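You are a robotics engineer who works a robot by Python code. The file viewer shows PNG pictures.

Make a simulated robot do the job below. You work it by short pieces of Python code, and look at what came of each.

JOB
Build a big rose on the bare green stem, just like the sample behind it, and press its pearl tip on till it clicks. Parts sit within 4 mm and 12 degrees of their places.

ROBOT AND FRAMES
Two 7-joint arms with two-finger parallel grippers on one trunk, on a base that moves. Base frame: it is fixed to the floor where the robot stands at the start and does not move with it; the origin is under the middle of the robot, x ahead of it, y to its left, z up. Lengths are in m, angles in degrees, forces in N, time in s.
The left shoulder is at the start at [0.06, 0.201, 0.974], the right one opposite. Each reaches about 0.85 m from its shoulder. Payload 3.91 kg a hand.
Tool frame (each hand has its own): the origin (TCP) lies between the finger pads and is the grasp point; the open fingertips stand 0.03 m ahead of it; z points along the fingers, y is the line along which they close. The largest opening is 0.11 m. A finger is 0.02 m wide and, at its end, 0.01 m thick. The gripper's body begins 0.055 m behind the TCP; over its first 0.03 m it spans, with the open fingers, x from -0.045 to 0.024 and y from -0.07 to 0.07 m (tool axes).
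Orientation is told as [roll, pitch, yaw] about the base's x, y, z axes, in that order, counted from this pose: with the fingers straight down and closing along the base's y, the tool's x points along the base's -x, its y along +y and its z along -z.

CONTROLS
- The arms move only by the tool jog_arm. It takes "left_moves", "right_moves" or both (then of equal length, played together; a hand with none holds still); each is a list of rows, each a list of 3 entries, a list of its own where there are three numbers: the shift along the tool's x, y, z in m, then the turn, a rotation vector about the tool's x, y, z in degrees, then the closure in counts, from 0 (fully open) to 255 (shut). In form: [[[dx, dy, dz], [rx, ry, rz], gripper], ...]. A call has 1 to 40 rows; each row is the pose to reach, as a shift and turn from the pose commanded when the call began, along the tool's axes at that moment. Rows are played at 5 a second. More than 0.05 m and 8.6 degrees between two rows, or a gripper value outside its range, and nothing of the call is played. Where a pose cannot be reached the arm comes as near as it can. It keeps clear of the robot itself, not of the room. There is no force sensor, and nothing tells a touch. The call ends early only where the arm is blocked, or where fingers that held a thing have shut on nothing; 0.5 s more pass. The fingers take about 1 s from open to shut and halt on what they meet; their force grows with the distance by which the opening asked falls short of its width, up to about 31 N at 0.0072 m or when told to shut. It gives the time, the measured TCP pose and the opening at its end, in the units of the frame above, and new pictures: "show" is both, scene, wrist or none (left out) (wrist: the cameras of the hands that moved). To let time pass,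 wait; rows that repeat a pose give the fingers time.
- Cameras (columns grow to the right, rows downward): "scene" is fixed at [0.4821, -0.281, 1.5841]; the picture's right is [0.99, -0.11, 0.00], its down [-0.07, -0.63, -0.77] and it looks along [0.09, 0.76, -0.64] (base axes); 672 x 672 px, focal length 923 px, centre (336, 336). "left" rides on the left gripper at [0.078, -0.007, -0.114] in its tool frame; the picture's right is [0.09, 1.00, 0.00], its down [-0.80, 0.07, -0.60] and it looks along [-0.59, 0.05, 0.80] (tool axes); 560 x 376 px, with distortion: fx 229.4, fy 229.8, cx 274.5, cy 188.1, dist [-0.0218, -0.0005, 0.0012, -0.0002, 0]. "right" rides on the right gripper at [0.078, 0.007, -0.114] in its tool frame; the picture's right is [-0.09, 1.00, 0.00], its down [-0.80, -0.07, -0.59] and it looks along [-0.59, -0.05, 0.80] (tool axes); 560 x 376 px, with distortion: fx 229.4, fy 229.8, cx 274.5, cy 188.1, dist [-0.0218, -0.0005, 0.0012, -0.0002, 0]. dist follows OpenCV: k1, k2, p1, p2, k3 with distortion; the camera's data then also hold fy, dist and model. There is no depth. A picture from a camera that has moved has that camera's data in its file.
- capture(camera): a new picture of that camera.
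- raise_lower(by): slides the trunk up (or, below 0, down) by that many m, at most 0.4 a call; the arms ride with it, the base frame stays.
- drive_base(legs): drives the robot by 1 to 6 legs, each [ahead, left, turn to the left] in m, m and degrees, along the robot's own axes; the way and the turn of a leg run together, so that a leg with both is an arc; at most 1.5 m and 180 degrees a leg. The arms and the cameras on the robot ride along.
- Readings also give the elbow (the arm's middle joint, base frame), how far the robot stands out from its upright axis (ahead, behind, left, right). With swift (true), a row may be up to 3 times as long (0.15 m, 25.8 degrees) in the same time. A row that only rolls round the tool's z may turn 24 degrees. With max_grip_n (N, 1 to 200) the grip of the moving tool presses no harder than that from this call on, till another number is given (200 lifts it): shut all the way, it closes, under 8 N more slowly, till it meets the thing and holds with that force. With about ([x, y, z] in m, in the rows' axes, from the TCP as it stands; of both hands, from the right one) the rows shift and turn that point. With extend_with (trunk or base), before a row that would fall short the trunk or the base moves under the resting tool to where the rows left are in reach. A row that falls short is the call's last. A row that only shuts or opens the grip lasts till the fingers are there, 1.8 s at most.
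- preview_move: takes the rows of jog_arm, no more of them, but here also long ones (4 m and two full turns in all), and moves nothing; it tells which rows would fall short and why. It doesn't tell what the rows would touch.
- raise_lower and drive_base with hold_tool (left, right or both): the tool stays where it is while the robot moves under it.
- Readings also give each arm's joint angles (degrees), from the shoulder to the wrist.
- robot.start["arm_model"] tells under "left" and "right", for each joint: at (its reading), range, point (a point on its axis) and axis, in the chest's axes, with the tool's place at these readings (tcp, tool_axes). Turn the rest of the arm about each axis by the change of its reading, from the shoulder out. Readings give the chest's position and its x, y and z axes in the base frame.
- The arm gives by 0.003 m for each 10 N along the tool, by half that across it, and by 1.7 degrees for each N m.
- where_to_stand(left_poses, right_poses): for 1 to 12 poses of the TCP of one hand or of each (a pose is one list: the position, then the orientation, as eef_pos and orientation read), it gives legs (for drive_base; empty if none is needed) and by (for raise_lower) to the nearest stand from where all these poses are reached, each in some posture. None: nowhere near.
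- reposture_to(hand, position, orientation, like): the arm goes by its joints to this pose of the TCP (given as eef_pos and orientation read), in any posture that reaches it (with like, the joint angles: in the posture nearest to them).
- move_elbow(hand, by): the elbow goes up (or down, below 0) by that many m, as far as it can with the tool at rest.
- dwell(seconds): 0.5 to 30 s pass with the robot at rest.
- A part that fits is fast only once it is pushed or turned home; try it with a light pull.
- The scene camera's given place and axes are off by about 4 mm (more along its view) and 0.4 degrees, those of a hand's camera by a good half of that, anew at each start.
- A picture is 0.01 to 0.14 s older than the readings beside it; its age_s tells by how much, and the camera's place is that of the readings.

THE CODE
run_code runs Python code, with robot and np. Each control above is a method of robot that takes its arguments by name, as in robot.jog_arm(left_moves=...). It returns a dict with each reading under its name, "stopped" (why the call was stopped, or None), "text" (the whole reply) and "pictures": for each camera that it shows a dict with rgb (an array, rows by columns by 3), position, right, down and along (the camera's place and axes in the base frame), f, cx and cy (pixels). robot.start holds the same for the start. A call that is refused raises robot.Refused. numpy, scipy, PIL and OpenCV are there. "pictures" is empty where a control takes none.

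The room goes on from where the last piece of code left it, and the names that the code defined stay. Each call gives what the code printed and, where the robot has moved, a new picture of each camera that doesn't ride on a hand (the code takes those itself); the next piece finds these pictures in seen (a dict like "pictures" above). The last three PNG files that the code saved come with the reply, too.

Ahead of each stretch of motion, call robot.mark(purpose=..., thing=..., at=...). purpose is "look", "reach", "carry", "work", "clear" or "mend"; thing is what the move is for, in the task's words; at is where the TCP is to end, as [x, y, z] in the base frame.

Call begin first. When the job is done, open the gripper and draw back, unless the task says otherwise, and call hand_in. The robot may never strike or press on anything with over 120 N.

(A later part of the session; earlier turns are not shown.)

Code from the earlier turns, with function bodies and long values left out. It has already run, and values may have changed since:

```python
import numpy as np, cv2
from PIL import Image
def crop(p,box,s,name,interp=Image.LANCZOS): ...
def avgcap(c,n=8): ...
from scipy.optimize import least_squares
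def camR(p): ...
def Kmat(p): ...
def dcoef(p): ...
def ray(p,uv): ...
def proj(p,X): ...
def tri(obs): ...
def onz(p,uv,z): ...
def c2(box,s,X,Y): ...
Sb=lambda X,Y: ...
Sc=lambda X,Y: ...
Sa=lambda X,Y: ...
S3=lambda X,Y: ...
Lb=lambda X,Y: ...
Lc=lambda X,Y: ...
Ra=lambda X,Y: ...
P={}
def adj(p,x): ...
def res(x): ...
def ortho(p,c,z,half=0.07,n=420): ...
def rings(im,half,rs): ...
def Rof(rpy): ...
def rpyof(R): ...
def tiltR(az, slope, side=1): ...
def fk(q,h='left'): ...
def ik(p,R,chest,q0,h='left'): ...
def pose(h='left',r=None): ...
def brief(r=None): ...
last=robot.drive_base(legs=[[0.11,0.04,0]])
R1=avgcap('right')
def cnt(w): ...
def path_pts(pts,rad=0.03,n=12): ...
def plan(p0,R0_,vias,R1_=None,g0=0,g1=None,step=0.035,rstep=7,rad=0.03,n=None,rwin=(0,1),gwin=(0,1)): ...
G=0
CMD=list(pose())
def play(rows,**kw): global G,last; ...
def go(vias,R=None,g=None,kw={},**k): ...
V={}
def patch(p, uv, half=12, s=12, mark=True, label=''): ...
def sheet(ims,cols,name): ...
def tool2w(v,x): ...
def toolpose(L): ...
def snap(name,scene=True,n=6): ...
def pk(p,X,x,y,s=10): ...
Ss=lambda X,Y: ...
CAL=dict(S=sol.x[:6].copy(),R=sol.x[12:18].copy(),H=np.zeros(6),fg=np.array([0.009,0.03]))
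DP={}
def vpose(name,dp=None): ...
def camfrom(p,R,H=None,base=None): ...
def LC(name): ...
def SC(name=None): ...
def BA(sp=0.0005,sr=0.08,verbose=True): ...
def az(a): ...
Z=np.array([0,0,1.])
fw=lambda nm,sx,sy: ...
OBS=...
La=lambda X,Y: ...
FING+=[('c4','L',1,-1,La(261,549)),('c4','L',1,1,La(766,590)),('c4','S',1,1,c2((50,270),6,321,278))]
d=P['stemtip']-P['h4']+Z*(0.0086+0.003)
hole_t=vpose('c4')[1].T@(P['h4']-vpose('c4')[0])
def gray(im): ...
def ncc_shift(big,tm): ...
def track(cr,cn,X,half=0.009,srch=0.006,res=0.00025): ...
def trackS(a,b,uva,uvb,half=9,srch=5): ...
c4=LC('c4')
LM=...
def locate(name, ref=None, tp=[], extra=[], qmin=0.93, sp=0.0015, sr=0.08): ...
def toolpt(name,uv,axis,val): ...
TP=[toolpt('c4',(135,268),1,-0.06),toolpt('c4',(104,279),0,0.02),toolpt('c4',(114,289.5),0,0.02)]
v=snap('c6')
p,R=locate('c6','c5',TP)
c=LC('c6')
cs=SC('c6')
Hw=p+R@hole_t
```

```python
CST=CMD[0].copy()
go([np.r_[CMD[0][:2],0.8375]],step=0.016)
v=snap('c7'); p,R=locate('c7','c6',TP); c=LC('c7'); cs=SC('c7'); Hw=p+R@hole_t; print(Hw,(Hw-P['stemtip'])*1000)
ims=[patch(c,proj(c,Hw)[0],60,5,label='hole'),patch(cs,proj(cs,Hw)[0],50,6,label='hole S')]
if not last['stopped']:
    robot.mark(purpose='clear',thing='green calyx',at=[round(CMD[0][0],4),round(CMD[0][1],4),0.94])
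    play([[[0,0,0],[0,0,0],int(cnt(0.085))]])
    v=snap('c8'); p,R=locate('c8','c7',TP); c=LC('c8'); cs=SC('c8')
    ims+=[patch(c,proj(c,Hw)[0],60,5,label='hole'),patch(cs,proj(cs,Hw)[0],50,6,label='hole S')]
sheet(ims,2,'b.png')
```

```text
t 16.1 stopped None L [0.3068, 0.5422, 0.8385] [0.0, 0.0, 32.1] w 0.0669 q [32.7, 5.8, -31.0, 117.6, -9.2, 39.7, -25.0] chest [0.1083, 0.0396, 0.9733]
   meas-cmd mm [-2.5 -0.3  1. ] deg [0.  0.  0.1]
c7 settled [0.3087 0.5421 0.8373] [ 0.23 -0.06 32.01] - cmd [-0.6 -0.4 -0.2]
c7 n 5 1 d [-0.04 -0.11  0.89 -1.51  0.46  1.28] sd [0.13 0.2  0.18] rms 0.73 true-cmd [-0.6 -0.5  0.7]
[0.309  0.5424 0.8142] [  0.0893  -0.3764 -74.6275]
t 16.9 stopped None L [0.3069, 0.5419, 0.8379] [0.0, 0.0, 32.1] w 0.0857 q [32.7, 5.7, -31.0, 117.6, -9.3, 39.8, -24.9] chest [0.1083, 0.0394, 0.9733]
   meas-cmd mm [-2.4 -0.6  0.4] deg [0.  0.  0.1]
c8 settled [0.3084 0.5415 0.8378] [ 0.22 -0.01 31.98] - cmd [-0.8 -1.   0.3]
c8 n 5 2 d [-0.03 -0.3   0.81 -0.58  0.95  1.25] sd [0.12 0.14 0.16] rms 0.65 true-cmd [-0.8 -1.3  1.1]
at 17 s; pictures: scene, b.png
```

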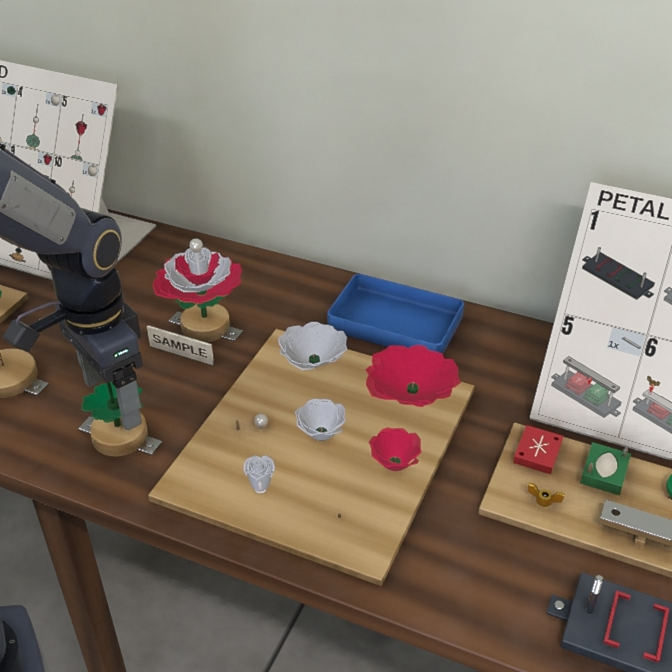

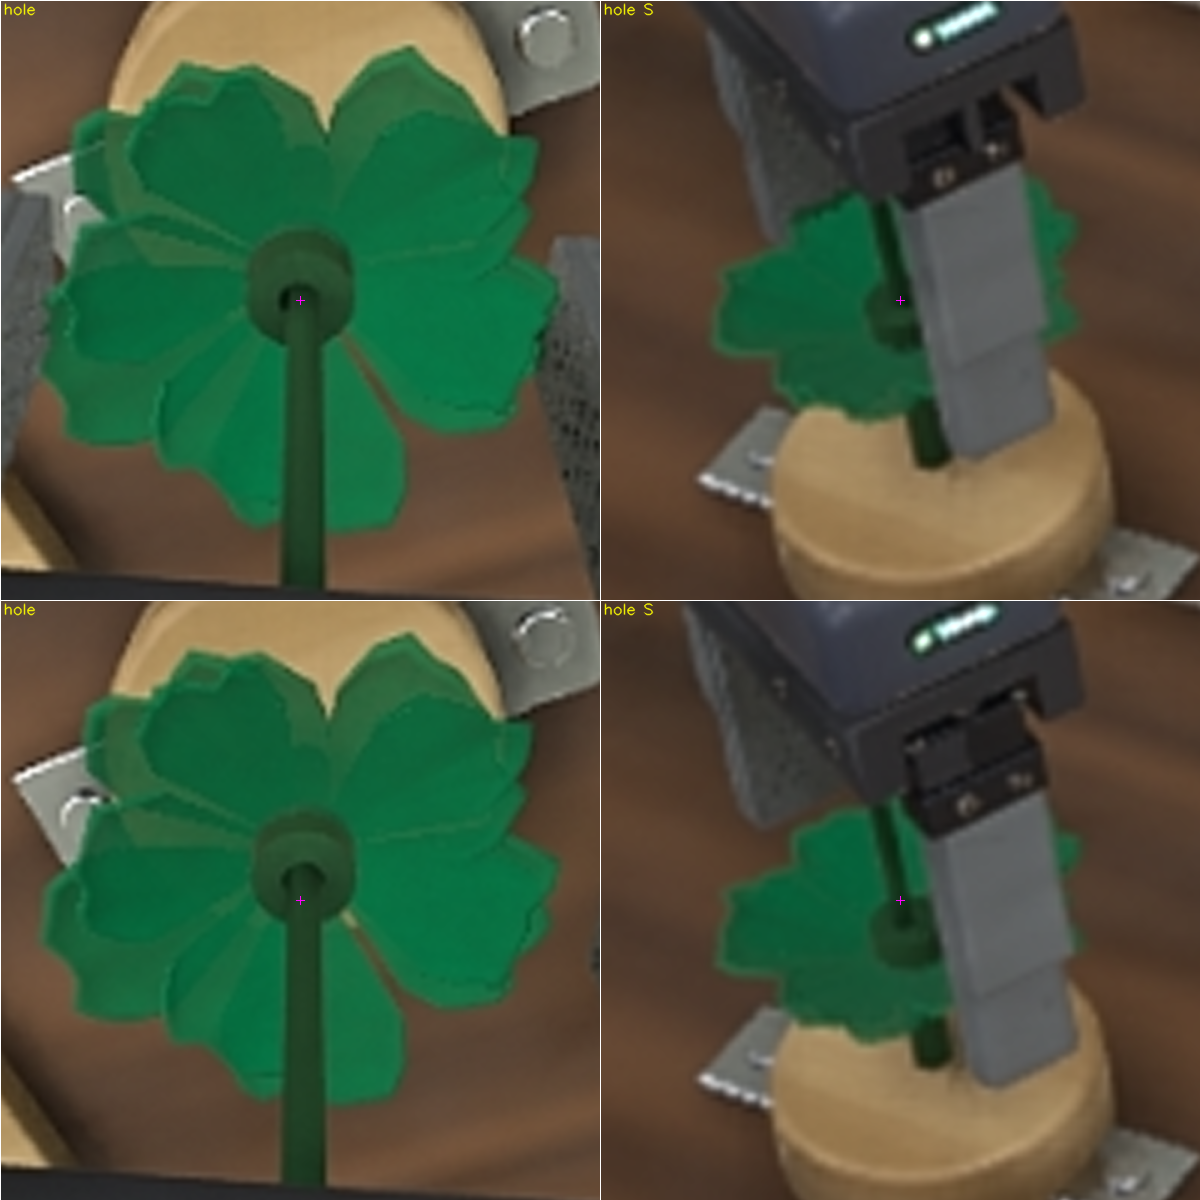

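```python
B=np.r_[P['bigred'][:2],0.760]
cs=SC('c8'); half=0.25; n=1000; cen=B+[0.03,-0.1,0]
im=ortho(cs,cen,0.775,half,n)
def topx(X): return (int((X[0]-cen[0]+half)/(2*half)*n),int((cen[1]+half-X[1])/(2*half)*n))
def gboxes(p,R):
    out=[]
    for (x0,x1,y0,y1,z0,z1) in [(-.01,.01,-.025,.025,-.055,.03),(-.024,.024,-.062,.062,-.10,-.055),(-.05,0,-.02,.02,-.12,-.07),(.07,.115,-.03,.015,-.155,-.105),(-.045,.045,-.045,.045,-.25,-.1)]:
        out.append(np.array([p+R@np.array([x,y,z]) for x in(x0,x1) for y in(y0,y1) for z in(z0,z1)]))
    return out
Rb=tiltR(284,33,-1); tip=B+az(284)*0.04+Z*0.02; pb=tip-Rb[:,2]*0.029
for b in gboxes(pb,Rb):
    h=cv2.convexHull(np.array([topx(x) for x in b])); cv2.polylines(im,[h],True,(0,255,255),1); print(b[:,2].min().round(4))
Image.fromarray(im).save('a.png')
rows=[np.hstack([rings(ortho(cc,B,z),0.07,[0.05,0.055,0.06]) for z in [0.784,0.789,0.794]]) for cc in [cs,LC('1'),adj(R1,CAL['R'])]]
Image.fromarray(np.vstack(rows)).save('b.png')
```

```text
0.7585
0.7738
0.8171
0.8278
0.8125
at 17 s; pictures: a.png, b.png
```

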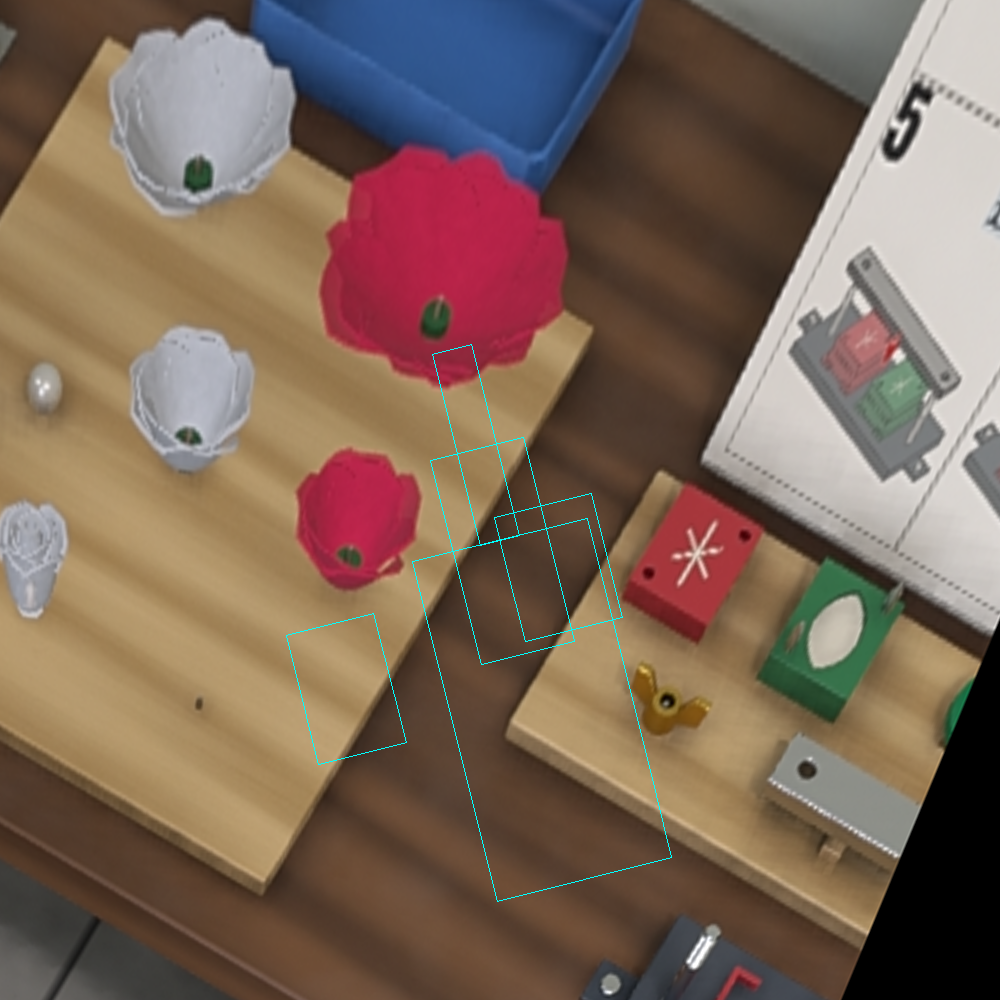

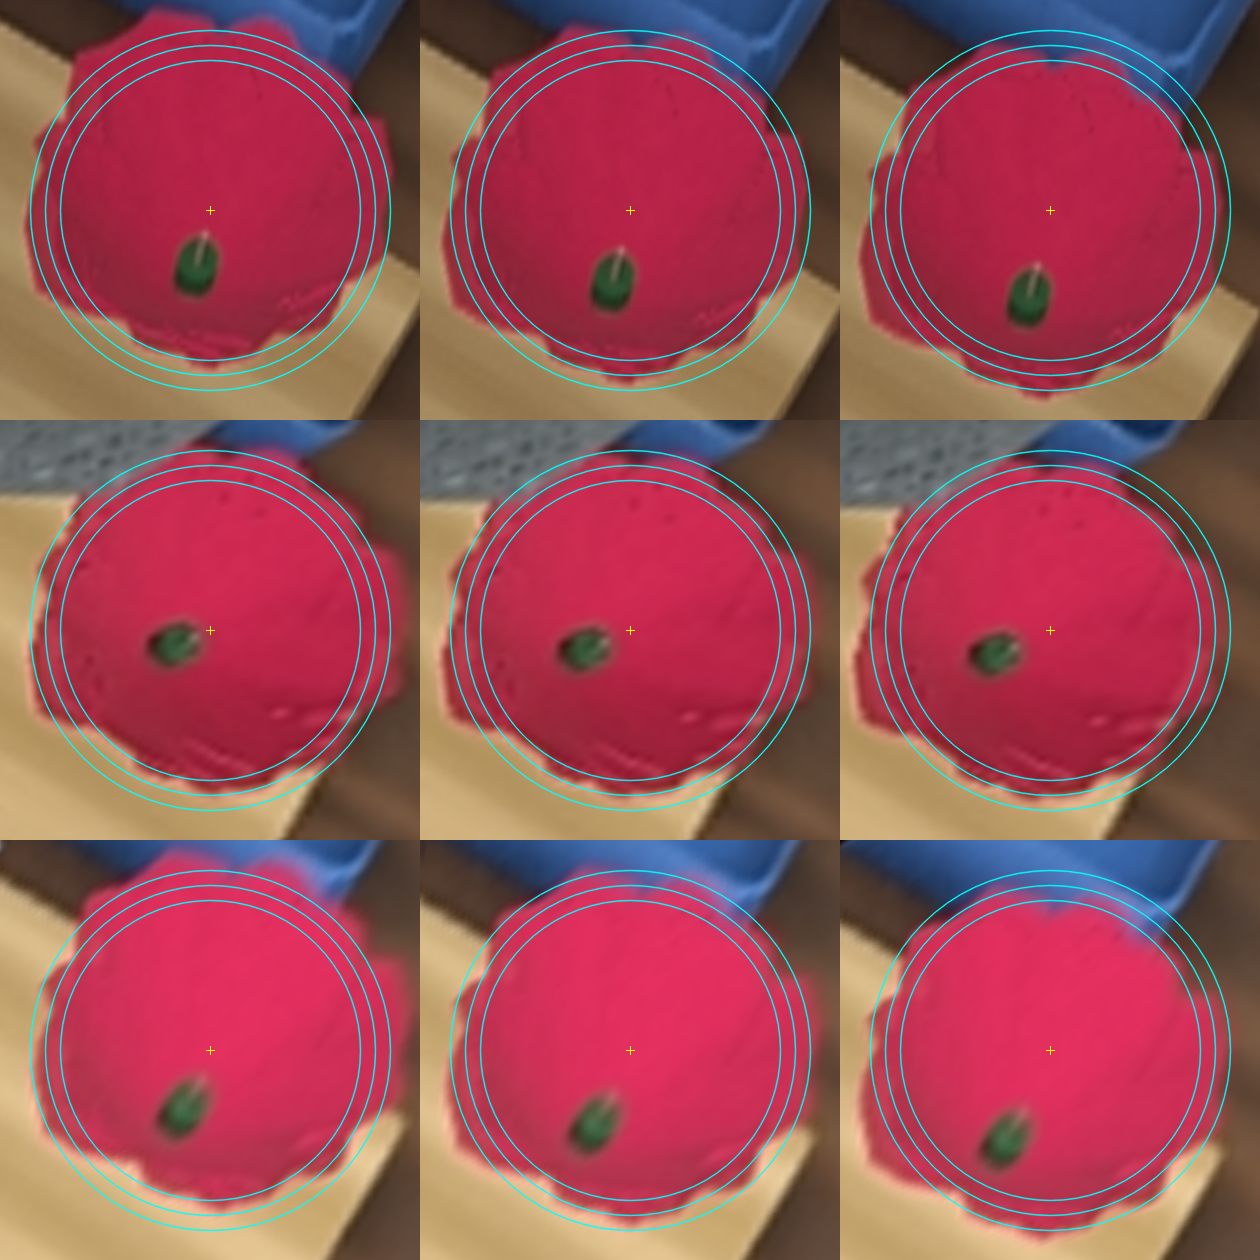

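```python
AZ=284
Rb=tiltR(AZ,36,-1); rim=B+az(AZ)*0.057+Z*0.031
pre=rim-Rb[:,2]*(0.029+0.022)
p=CMD[0]
rows=plan(p,CMD[1],[np.r_[p[:2],0.965],np.r_[pre[:2]+az(AZ)[:2]*0.015,0.90],pre],Rb,G,cnt(0.02),rad=[0.04,0.07],rwin=(0.22,0.92),gwin=(0.28,0.7),step=0.04)
print(len(rows),pre,rpyof(Rb)); pv=robot.preview_move(left_moves=rows); print(pv['text'])
if 'every row' in pv['text']:
    robot.mark(purpose='reach',thing='big red petal cup',at=(rim-Rb[:,2]*0.012).round(4).tolist())
    play(rows)
    v=snap('b1')
    crop(v['L'],(0,0,560,376),2,'a.png',Image.BICUBIC); crop(v['L'],(170,30,420,220),5,'b.png',Image.BICUBIC); crop(v['S'],(340,320,540,520),5,'c.png',Image.BICUBIC)
```

```text
19 [0.7059 0.4707 0.821 ] [54.  0. 14.]
every row is in reach
t 21.2 stopped None L [0.7042, 0.4703, 0.8223] [53.9, -0.2, 14.0] w 0.0438 q [2.0, 64.9, -12.1, 54.5, -63.6, 80.9, 32.3] chest [0.111, 0.0397, 0.9736]
   meas-cmd mm [-1.7 -0.4  1.3] deg [-0.05 -0.22 -0.  ]
b1 settled [0.7058 0.4689 0.8231] [54.28 -0.   14.02] - cmd [-0.1 -1.8  2.1]
at 22 s; pictures: scene, a.png, b.png, c.png
```

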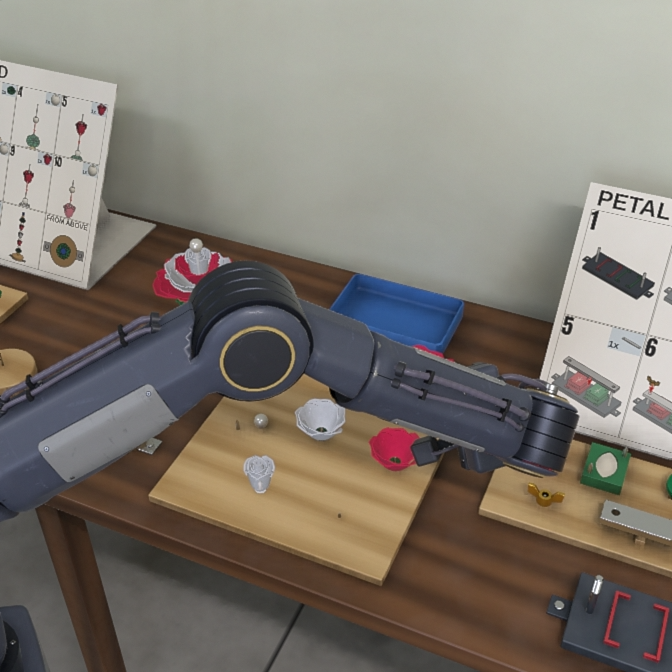

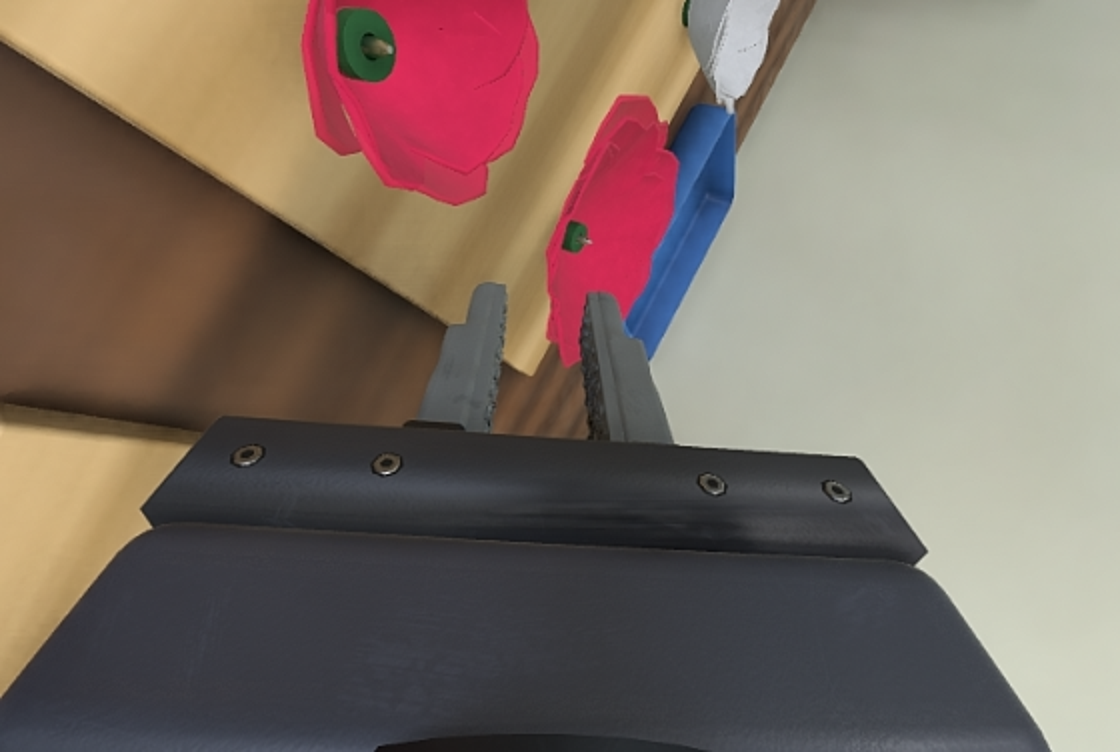

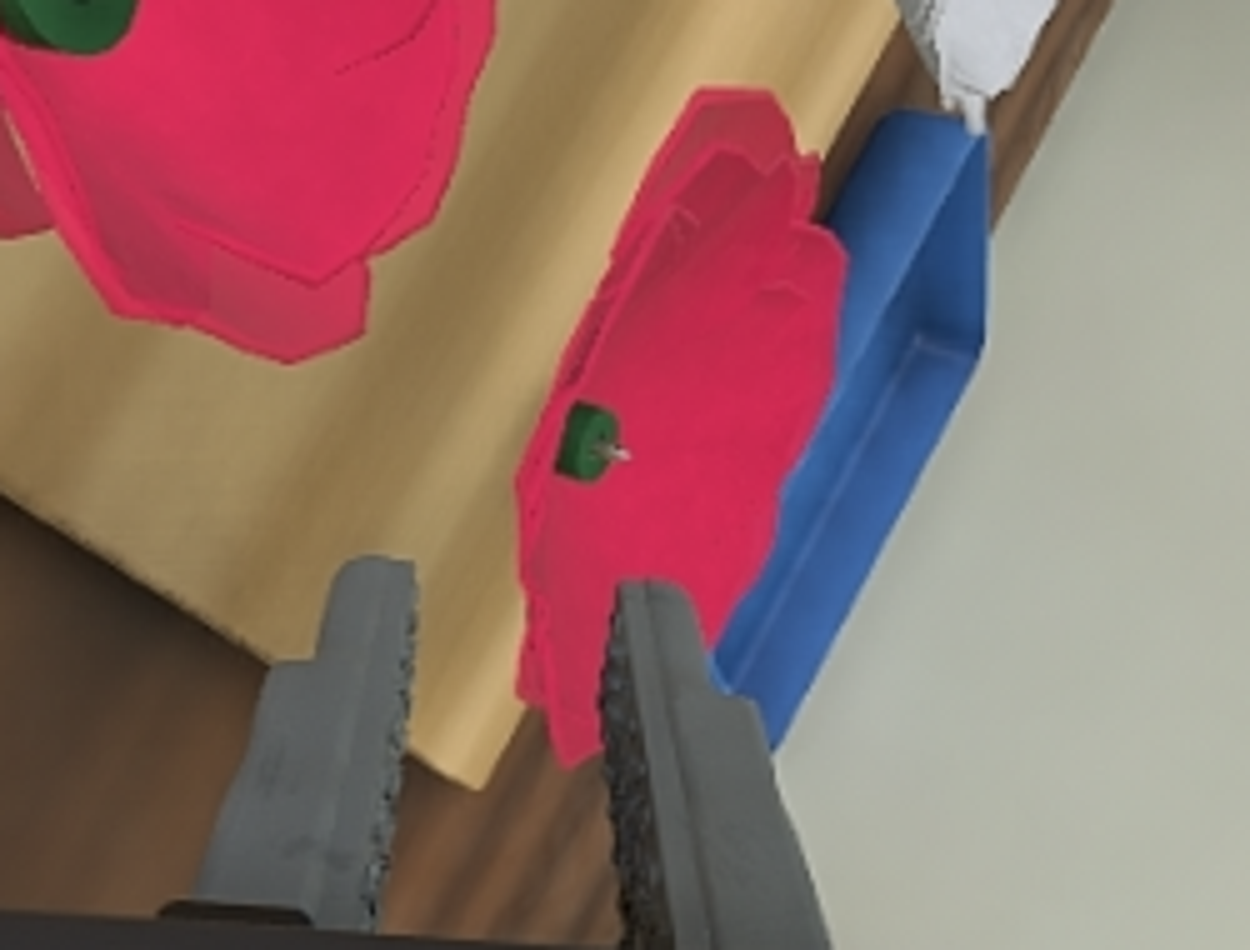

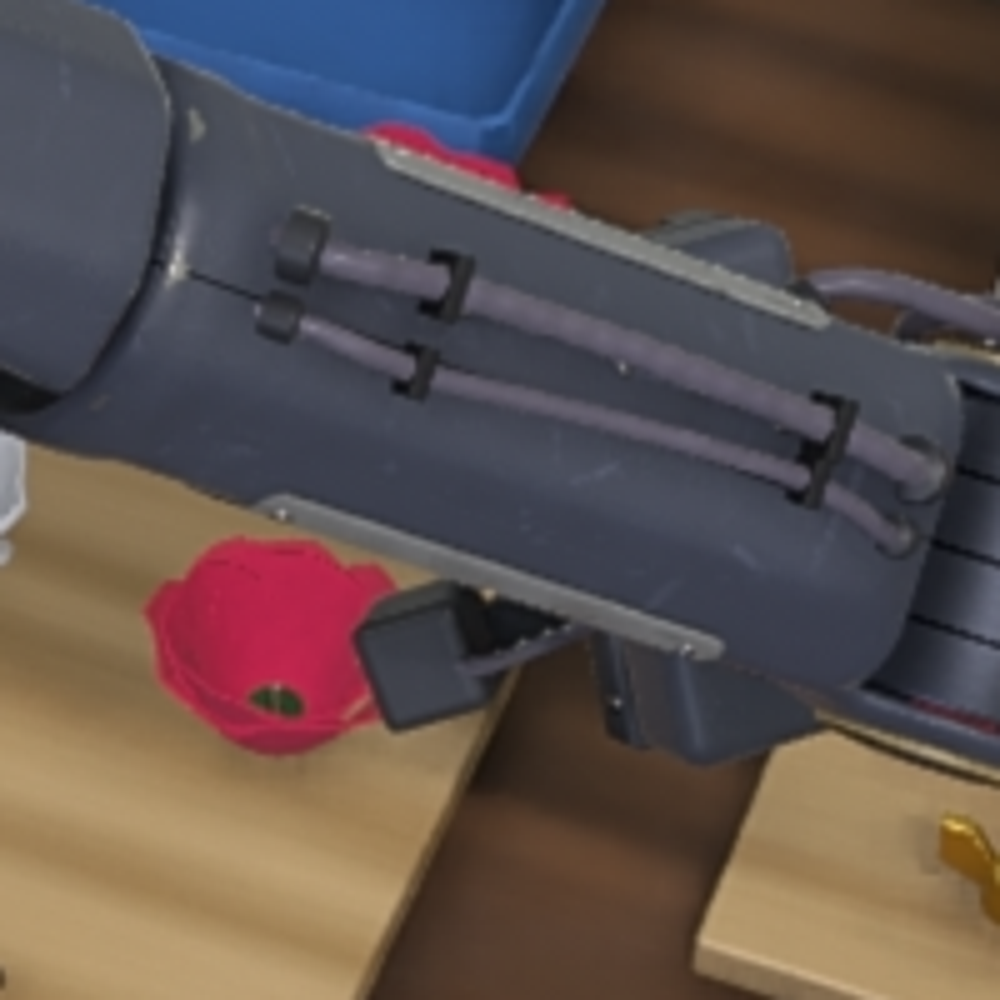

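```python
v=snap('b1'); c=LC('b1')
crop(v['L'],(320,0,420,70),12,'a.png',Image.BICUBIC)
P['cornerBR']=P['cornerFR']+P['cornerBL']-P['cornerFL']
sheet([patch(c,proj(c,P[k])[0],15,10,label=k) for k in ['bigred','smallred','cornerBR']]+[patch(c,proj(c,fw('b1',1,0))[0],30,5,label='f')]+[patch(SC(),proj(SC(),P[k])[0],15,10,label=k) for k in ['bigred','smallred','cornerBR','midwhite']]+[patch(LC('1'),proj(LC('1'),P[k])[0],15,10,label=k) for k in ['bigred','smallred','smallwhite','midwhite']],4,'b.png')
def overlay(c,box,s,curves,name=None,cols=[(0,255,255),(255,255,0),(0,255,0),(255,255,255),(0,0,255)]):
    im=np.array(Image.fromarray(c['rgb']).crop(box).resize(((box[2]-box[0])*s,(box[3]-box[1])*s),Image.BICUBIC))
    for i,X in enumerate(curves):
        uv=((proj(c,X)-box[:2])*s*16).astype(np.int32)
        if len(uv)==1: cv2.drawMarker(im,tuple(int(a) for a in uv[0]//16),cols[i%len(cols)],cv2.MARKER_CROSS,9)
        else: cv2.polylines(im,[uv],False,cols[i%len(cols)],1,cv2.LINE_AA,4)
    if name: Image.fromarray(im).save(name)
    return im
def circ(cn,r,R=np.eye(3)):
    t=np.linspace(0,2*np.pi,73); return cn+np.c_[r*np.cos(t),r*np.sin(t),0*t]@R.T
overlay(c,(225,35,365,195),7,[circ(B+Z*0.031,0.058),circ(B+Z*0.0165,0.033),circ(B,0.007),np.array([B+az(AZ)*0.007+Z*0.002,rim])],'c.png')
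```

```text
b1 settled [0.7058 0.4689 0.8231] [54.28 -0.   14.02] - cmd [-0.1 -1.8  2.1]
at 22 s; pictures: a.png, b.png, c.png
```

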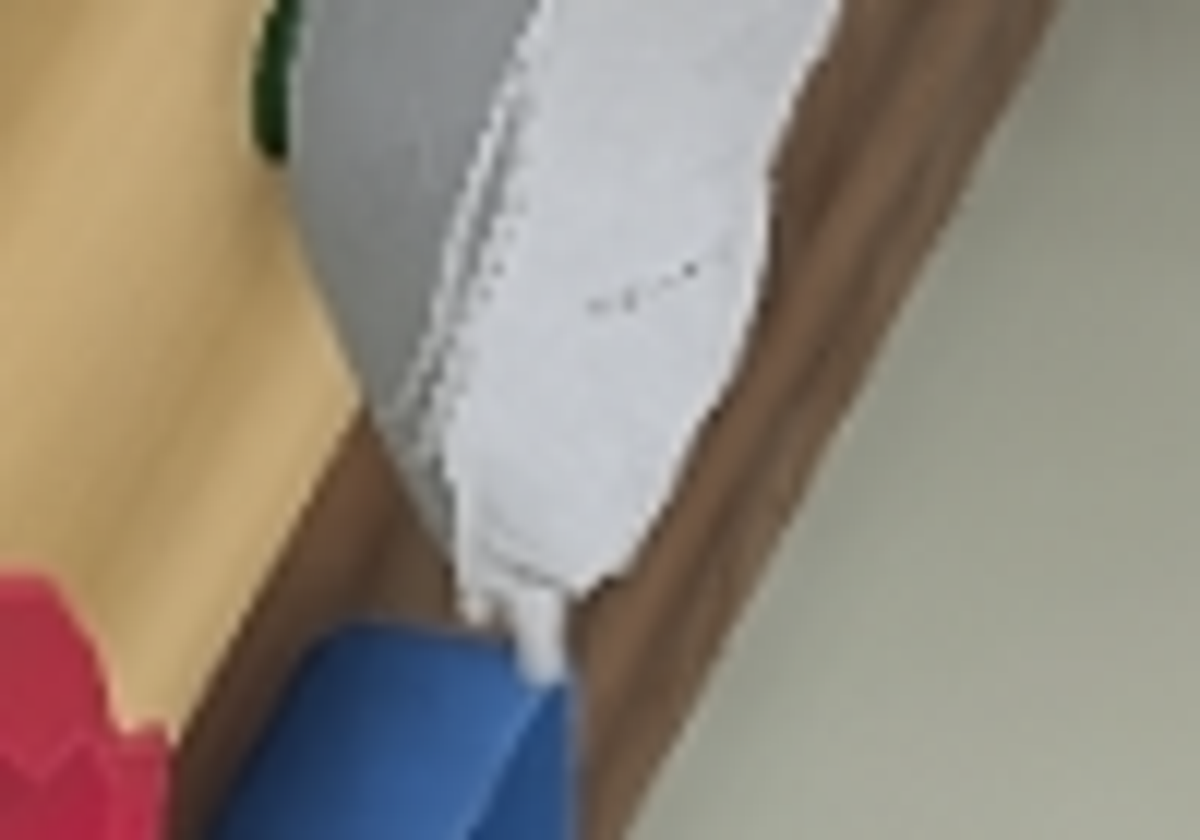

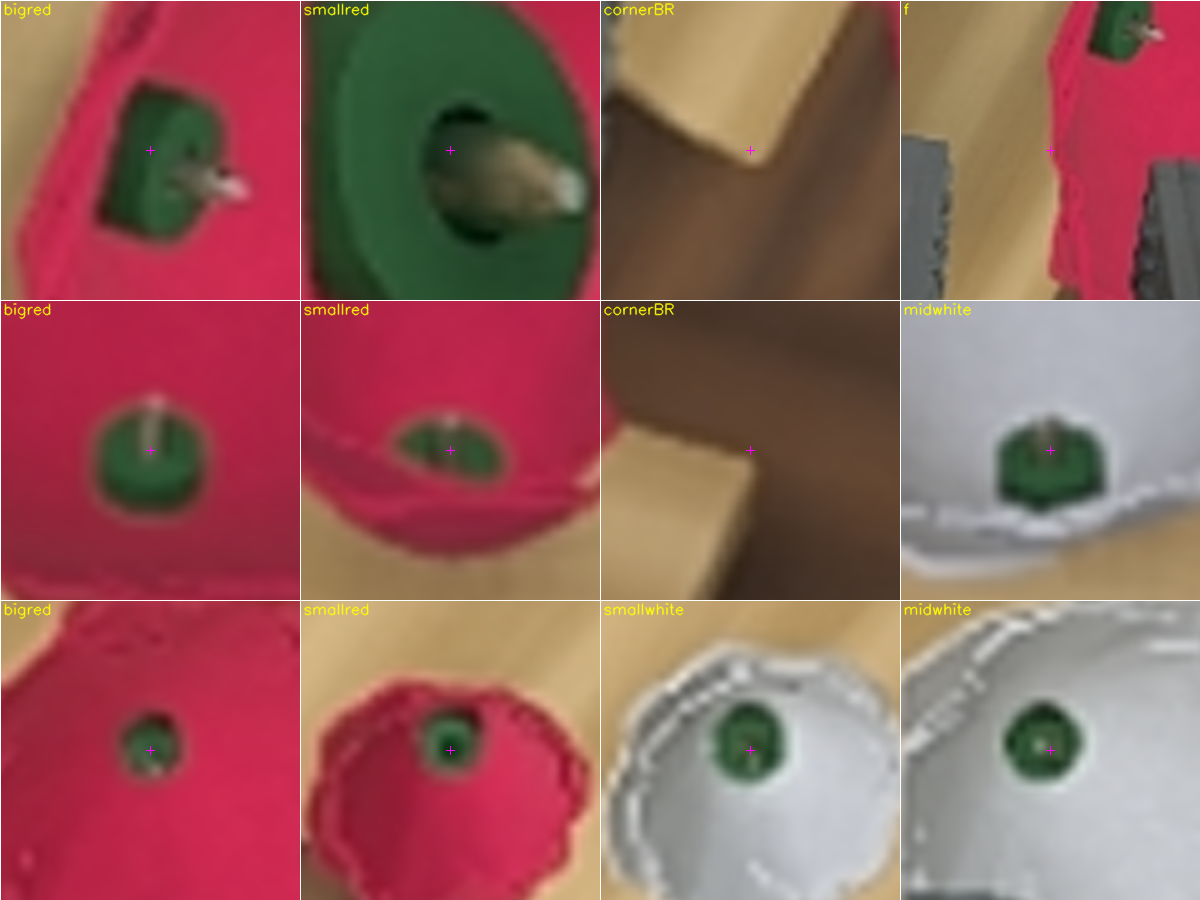

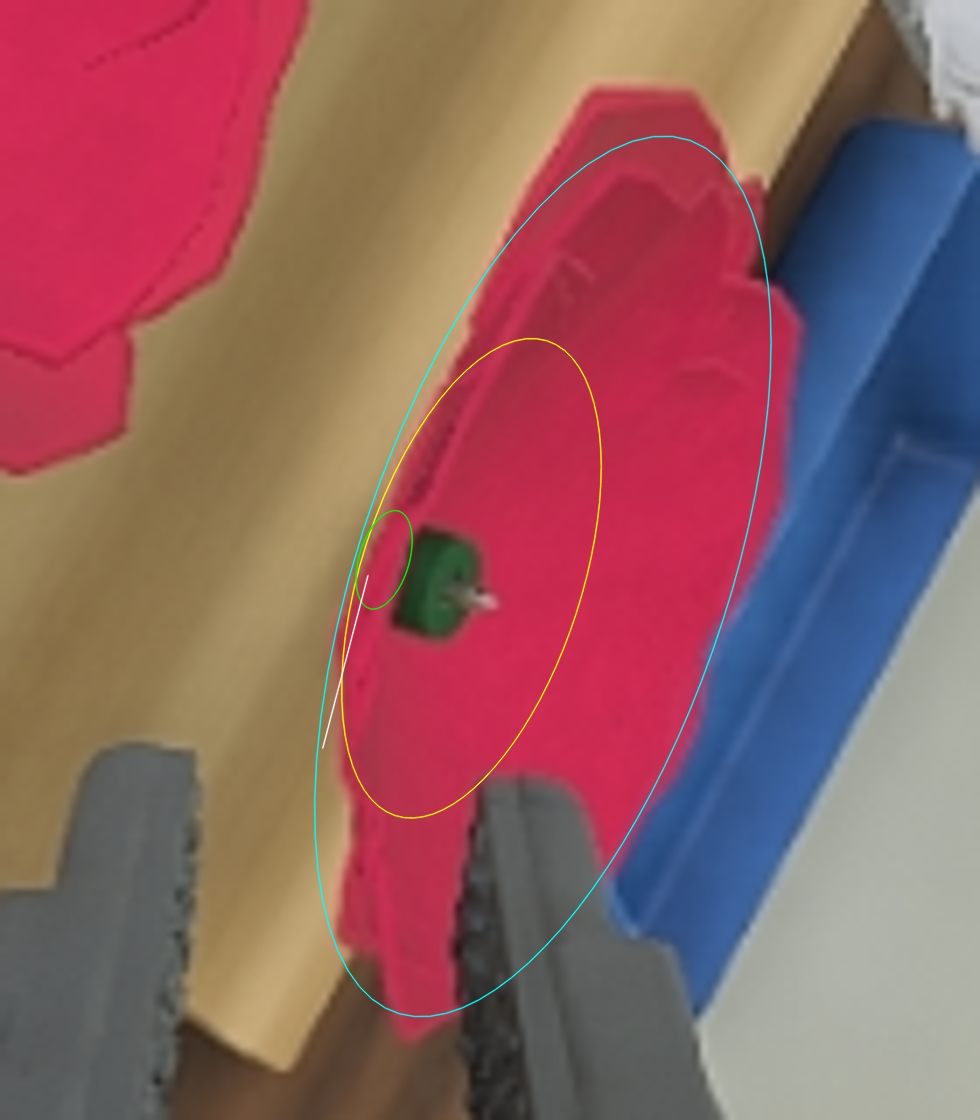

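```python
OBS=[o for o in OBS if o[0] not in('bigred','smallred','midwhite','smallwhite')]
S_=SC(); l1=LC('1')
OBS+=[('bigred','b1',pk(c,P['bigred'],180,169)),('bigred','S',pk(S_,P['bigred'],149,451)),('bigred','1',pk(l1,P['bigred'],152,753)),
      ('bigpin','b1',pk(c,P['bigred'],243,189)),('bigpin','S',pk(S_,P['bigred'],155,400)),('bigpin','1',pk(l1,P['bigred'],157,769)),
      ('smallred','b1',pk(c,P['smallred'],470,174)),('smallred','S',pk(S_,P['smallred'],449,463)),('smallred','1',pk(l1,P['smallred'],450,745)),
      ('midwhite','S',pk(S_,P['midwhite'],1050,461)),('midwhite','1',pk(l1,P['midwhite'],1048,746)),('midwhite','R',Ra(903,737)),
      ('cornerBR','b1',pk(c,P['cornerBR'],759,170)),('cornerBR','S',pk(S_,P['cornerBR'],758,458))]
P['bigpin']=P['bigred']+Z*0.008
BA(sp=0.001,sr=0.1)
c=LC('b1'); B=np.r_[P['bigred'][:2],0.760]
rows=[np.hstack([rings(ortho(cc,B,z),0.07,[0.055,0.06]) for z in [0.788,0.792,0.796]]) for cc in [SC('c8'),LC('1'),c]]
Image.fromarray(np.vstack(rows)).save('b.png')
```

```text
0 rms 0.18 []
1 rms 0.16 []
b1 rms 0.08 []
c1 rms 0.18 []
c2 rms 0.11 []
c4 rms 0.24 []
S rms 0.22 []
R rms 0.18 []
cost 30.691610494366785
{'S': array([-3.9, -6.4, -1.8, -1.6,  0.2, -7.7]), 'R': array([ 1.3,  5.2, -2. , -5.1, -0. , -0.2]), 'H': array([-1.5,  1.6,  2.2, -2.3,  1.4, -0.8]), 'fg': array([ 9.8, 27.1])}
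{'0': array([ 0.1,  1.1,  0.2,  0.8, -0.3,  0.3]), '1': array([ 0.2, -0.1,  0.2,  0. , -0.5, -0.5]), 'b1': array([-0.7, -0.2, -0.9, -0.1, -0. ,  0.5]), 'c1': array([ 0.2,  0.1, -0.2, -0.8, -0.3,  0.8]), 'c2': array([ 0.5, -0.3,  0. , -0.1, -0.1, -1.1]), 'c4': array([-0.4, -0.5,  1.6, -0.1,  0.5,  0.6])}
bigpin [0.6827 0.5666 0.7778]
bigred [0.6825 0.5659 0.7706]
budhole [0.4777 0.4257 0.8072]
calyxhole [0.541  0.3878 0.7703]
collar [0.309  0.5428 0.8011]
cornerBL [0.5167 0.7161 0.7617]
cornerBR [0.7656 0.5691 0.7616]
cornerFL [0.3489 0.4331 0.7616]
cornerFR [0.5968 0.2871 0.7617]
h4 [0.339  0.5501 0.9215]
midwhite [0.5623 0.6385 0.7696]
pearl [0.4846 0.5291 0.7699]
pinbase [0.456  0.5264 0.7614]
smallred [0.6379 0.4418 0.7702]
spearl [0.4178 0.7473 0.8903]
stemtip [0.309  0.5428 0.8902]
tabA [0.3618 0.5261 0.7527]
tabB [0.3495 0.5057 0.7527]
tabC [0.2571 0.561  0.7527]
tabD [0.2688 0.5812 0.7527]
at 22 s; pictures: b.png
```

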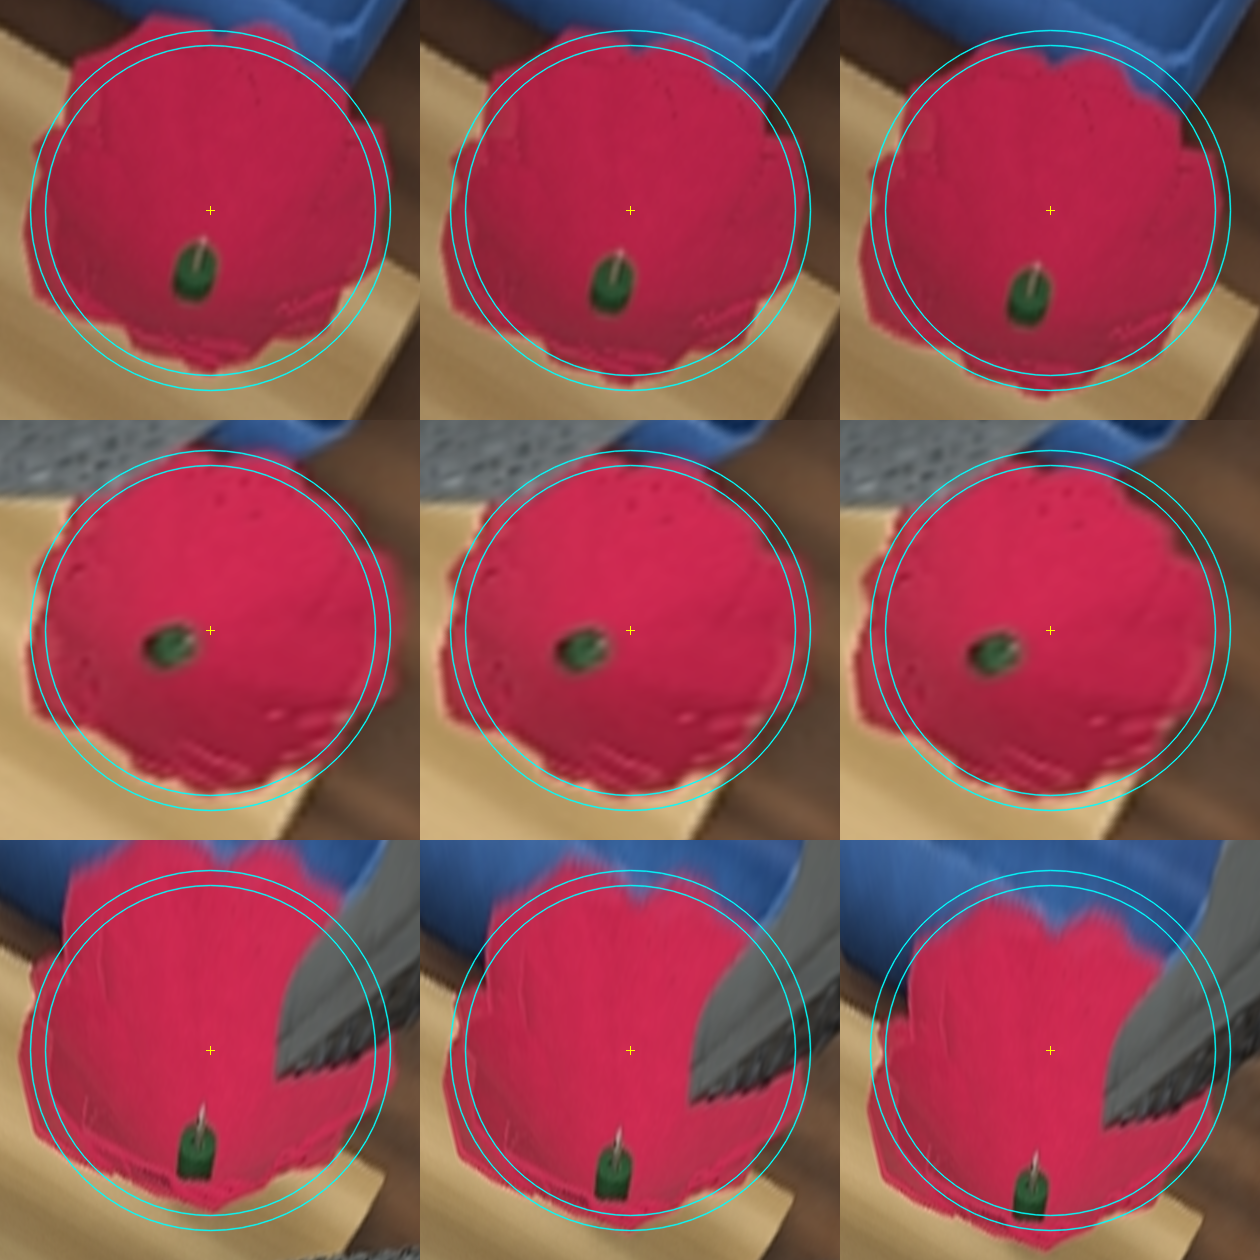

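```python
ZB=P['cornerBR'][2]; B=np.r_[P['bigred'][:2],ZB]
Rb=tiltR(AZ,31,-1); tip=B+az(AZ)*0.041+Z*0.0222; pb=tip-Rb[:,2]*CAL['fg'][1]
off=vpose('b1')[0]-CMD[0]; print(off,pb,[b[:,2].min().round(4) for b in gboxes(pb,Rb)])
tgt=pb-off*0.7
go([tgt-Rb[:,2]*0.02,tgt],Rb,cnt(0.017),step=0.009,rad=0.01,rwin=(0,0.5),gwin=(0,0.2),kw=dict(max_grip_n=20))
v=snap('b2',False); c=LC('b2')
overlay(c,(205,15,385,205),6,[circ(B+Z*0.0305,0.058),P['bigpin'][None],circ(P['bigred'],0.007),np.array([B+az(AZ)*0.007+Z*0.003,tip])],'c.png');
```

```text
[-0.0009 -0.0019  0.0012] [0.6981 0.5036 0.7978] [np.float64(0.7609), np.float64(0.773), np.float64(0.8167), np.float64(0.8261), np.float64(0.8107)]
t 24.5 stopped None L [0.6975, 0.5029, 0.7981] [59.0, 0.1, 14.1] w 0.017 q [4.4, 68.6, -15.4, 53.2, -66.5, 78.8, 33.7] chest [0.111, 0.0398, 0.9736]
   meas-cmd mm [-1.2 -2.   1.2] deg [-0.02  0.1   0.1 ]
b2 settled [0.6978 0.504  0.7965] [59.31  0.14 14.03] - cmd [-0.9 -1.  -0.5]
at 25 s; pictures: scene, c.png
```

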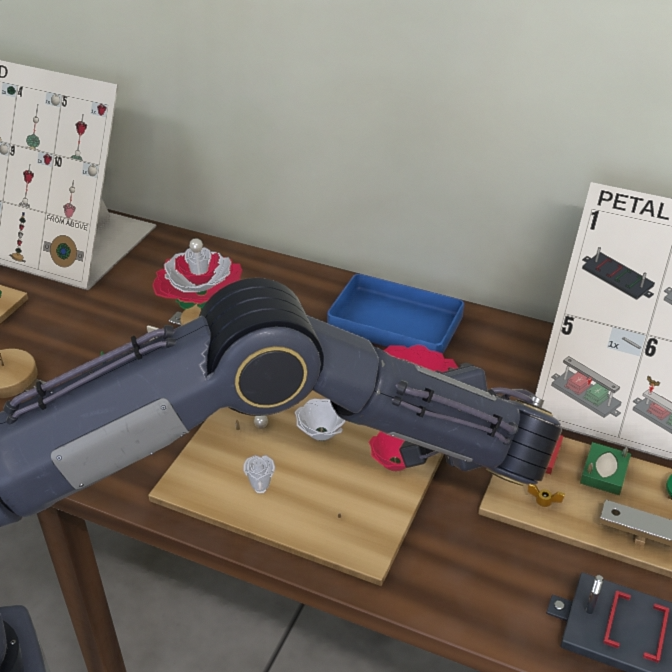

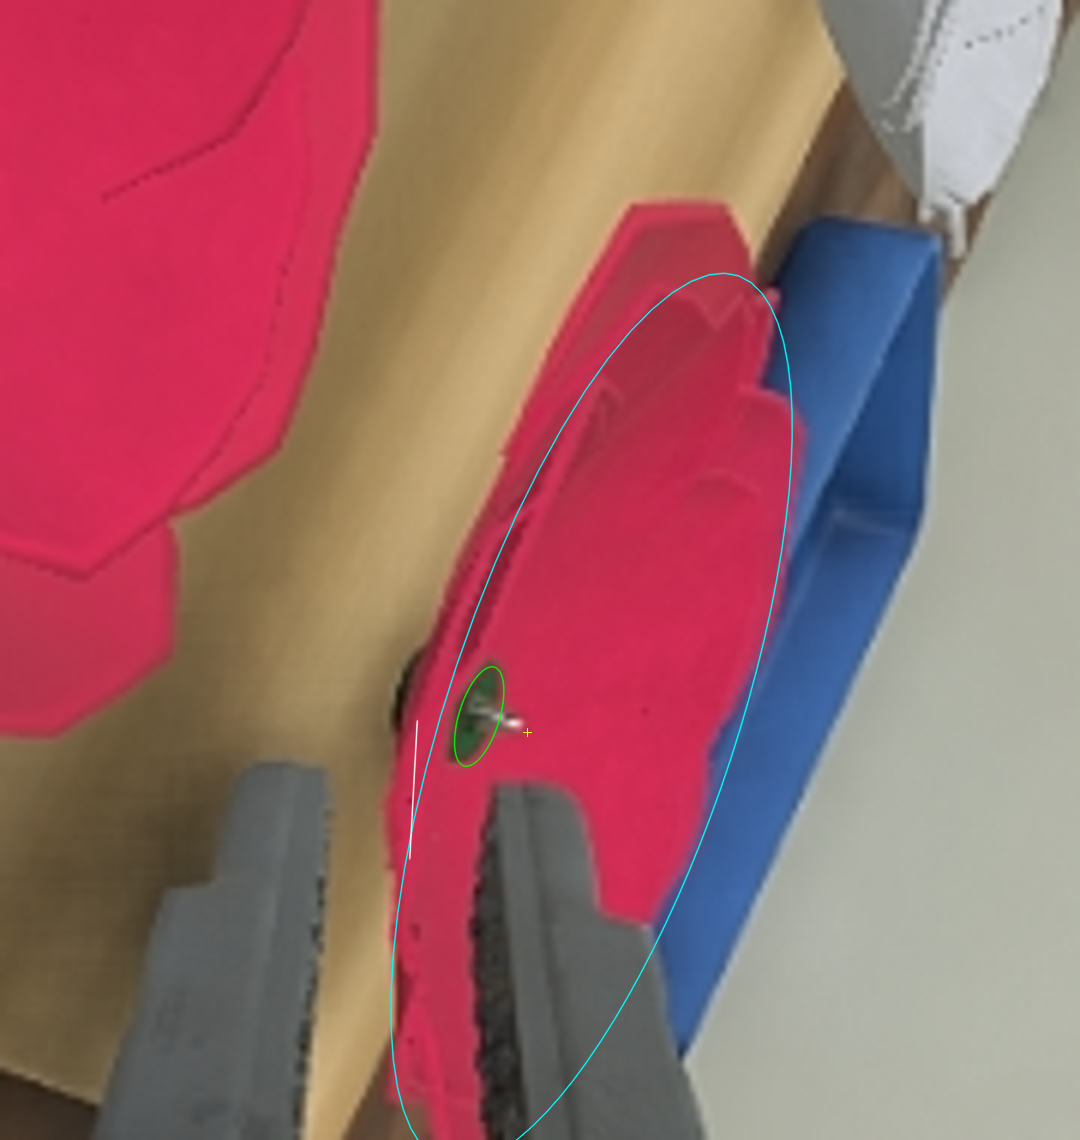

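```python
play([[[0,0,0],[0,0,0],255]])
v=snap('b3',False); c=LC('b3')
overlay(c,(205,15,385,205),6,[circ(B+Z*0.0305,0.058),P['bigpin'][None],circ(P['bigred'],0.007)],'c.png');
```

```text
t 26.2 stopped None L [0.6963, 0.5037, 0.7995] [58.9, 0.0, 14.0] w 0.003 q [4.4, 68.4, -15.4, 53.6, -66.5, 78.6, 33.8] chest [0.111, 0.0398, 0.9736]
   meas-cmd mm [-2.4 -1.2  2.6] deg [-0.1  -0.02 -0.  ]
b3 settled [0.6972 0.5037 0.799 ] [59.09  0.04 14.07] - cmd [-1.5 -1.2  2. ]
at 26 s; pictures: scene, c.png
```

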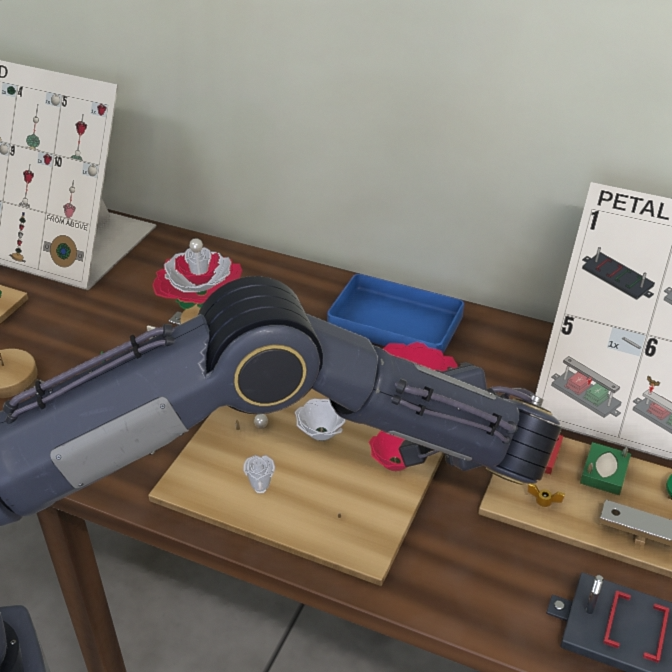

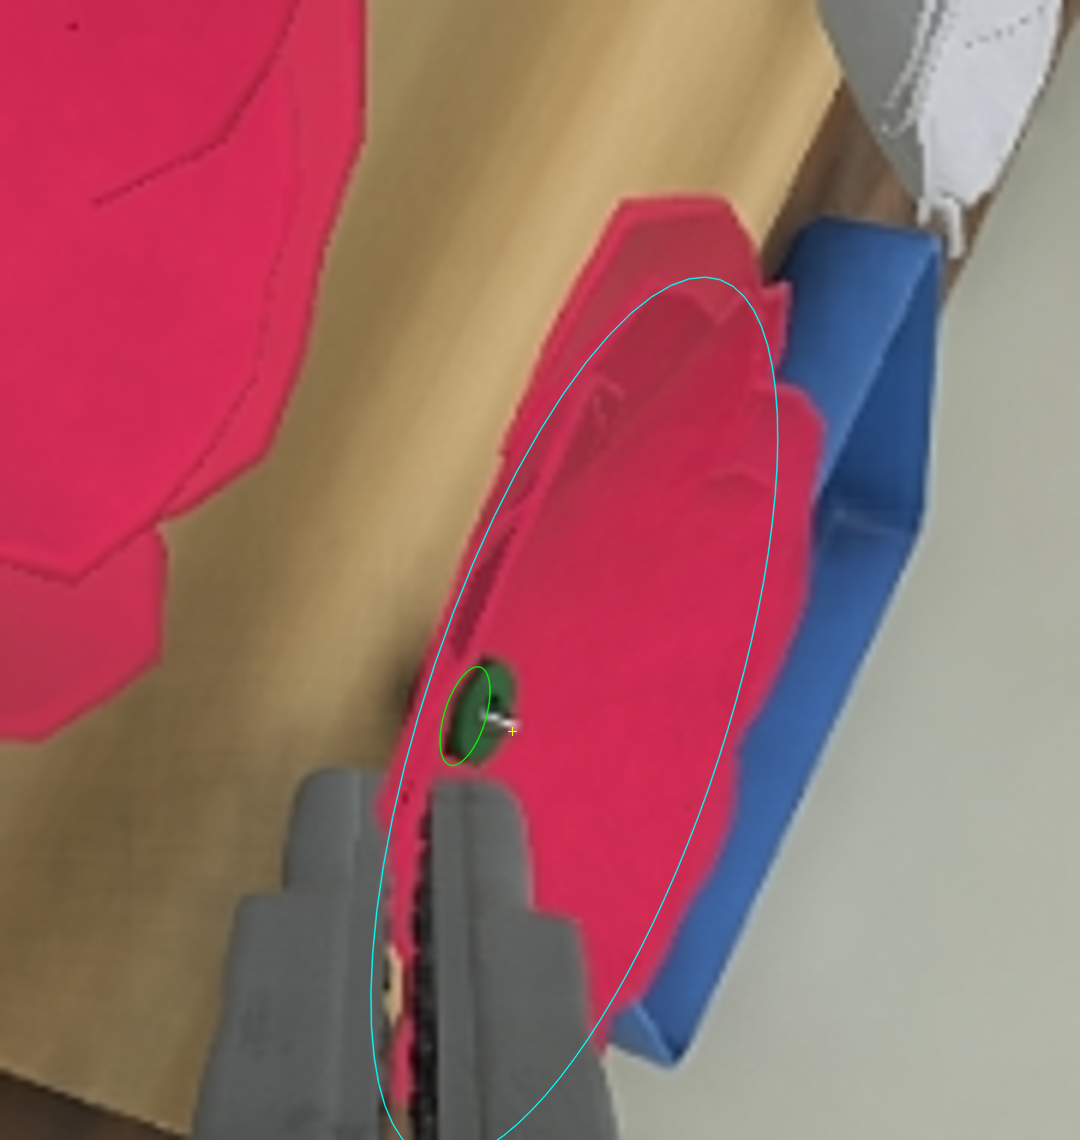

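```python
ST=P['stemtip']
p3,R3=vpose('b3'); hb_t=R3.T@(B+Z*0.003-p3)   # hub bottom in tool axes, rough
Rb2=tiltR(AZ,33,-1)
tgt=ST+Z*0.014-Rb2@hb_t
p=CMD[0]; R=CMD[1]
lift=[[(R.T@(Z*h)).tolist(),[0,0,0],255] for h in [0.003,0.008,0.015,0.025]]
rows=plan(p+Z*0.025,R,[np.r_[p[:2],tgt[2]+0.02],tgt+Z*0.02,tgt],Rb2,255,rad=[0.10,0.04],rwin=(0.1,0.6))
for r_ in rows: r_[0]=(np.array(r_[0])+R.T@(Z*0.025)).tolist()
rows=lift+rows
test=rows+[[(np.array(rows[-1][0])-R.T@Z*h).tolist(),rows[-1][1],255] for h in (0.03,0.06,0.095)]
pv=robot.preview_move(left_moves=test); print(len(rows),pv['text'])
if 'every row' in pv['text']:
    robot.mark(purpose='carry',thing='big red petal cup',at=(tgt-Z*0.092).round(4).tolist())
    play(rows); v=snap('b4'); c=LC('b4')
    crop(v['L'],(0,0,560,376),2,'a.png',Image.BICUBIC); crop(v['L'],(205,15,385,205),6,'b.png',Image.BICUBIC)
```

```text
23 every row is in reach
t 31.3 stopped None L [0.3205, 0.4815, 0.9431] [56.9, -0.1, 14.2] w 0.003 q [-8.5, -1.1, -20.6, 140.6, -81.5, 80.0, 54.0] chest [0.1088, 0.0401, 0.9757]
   meas-cmd mm [-2.8 -0.3  2.3] deg [-0.07 -0.12  0.2 ]
b4 settled [0.3203 0.4822 0.942 ] [57.23 -0.23 14.16] - cmd [-3.   0.4  1.1]
at 31 s; pictures: scene, a.png, b.png
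```

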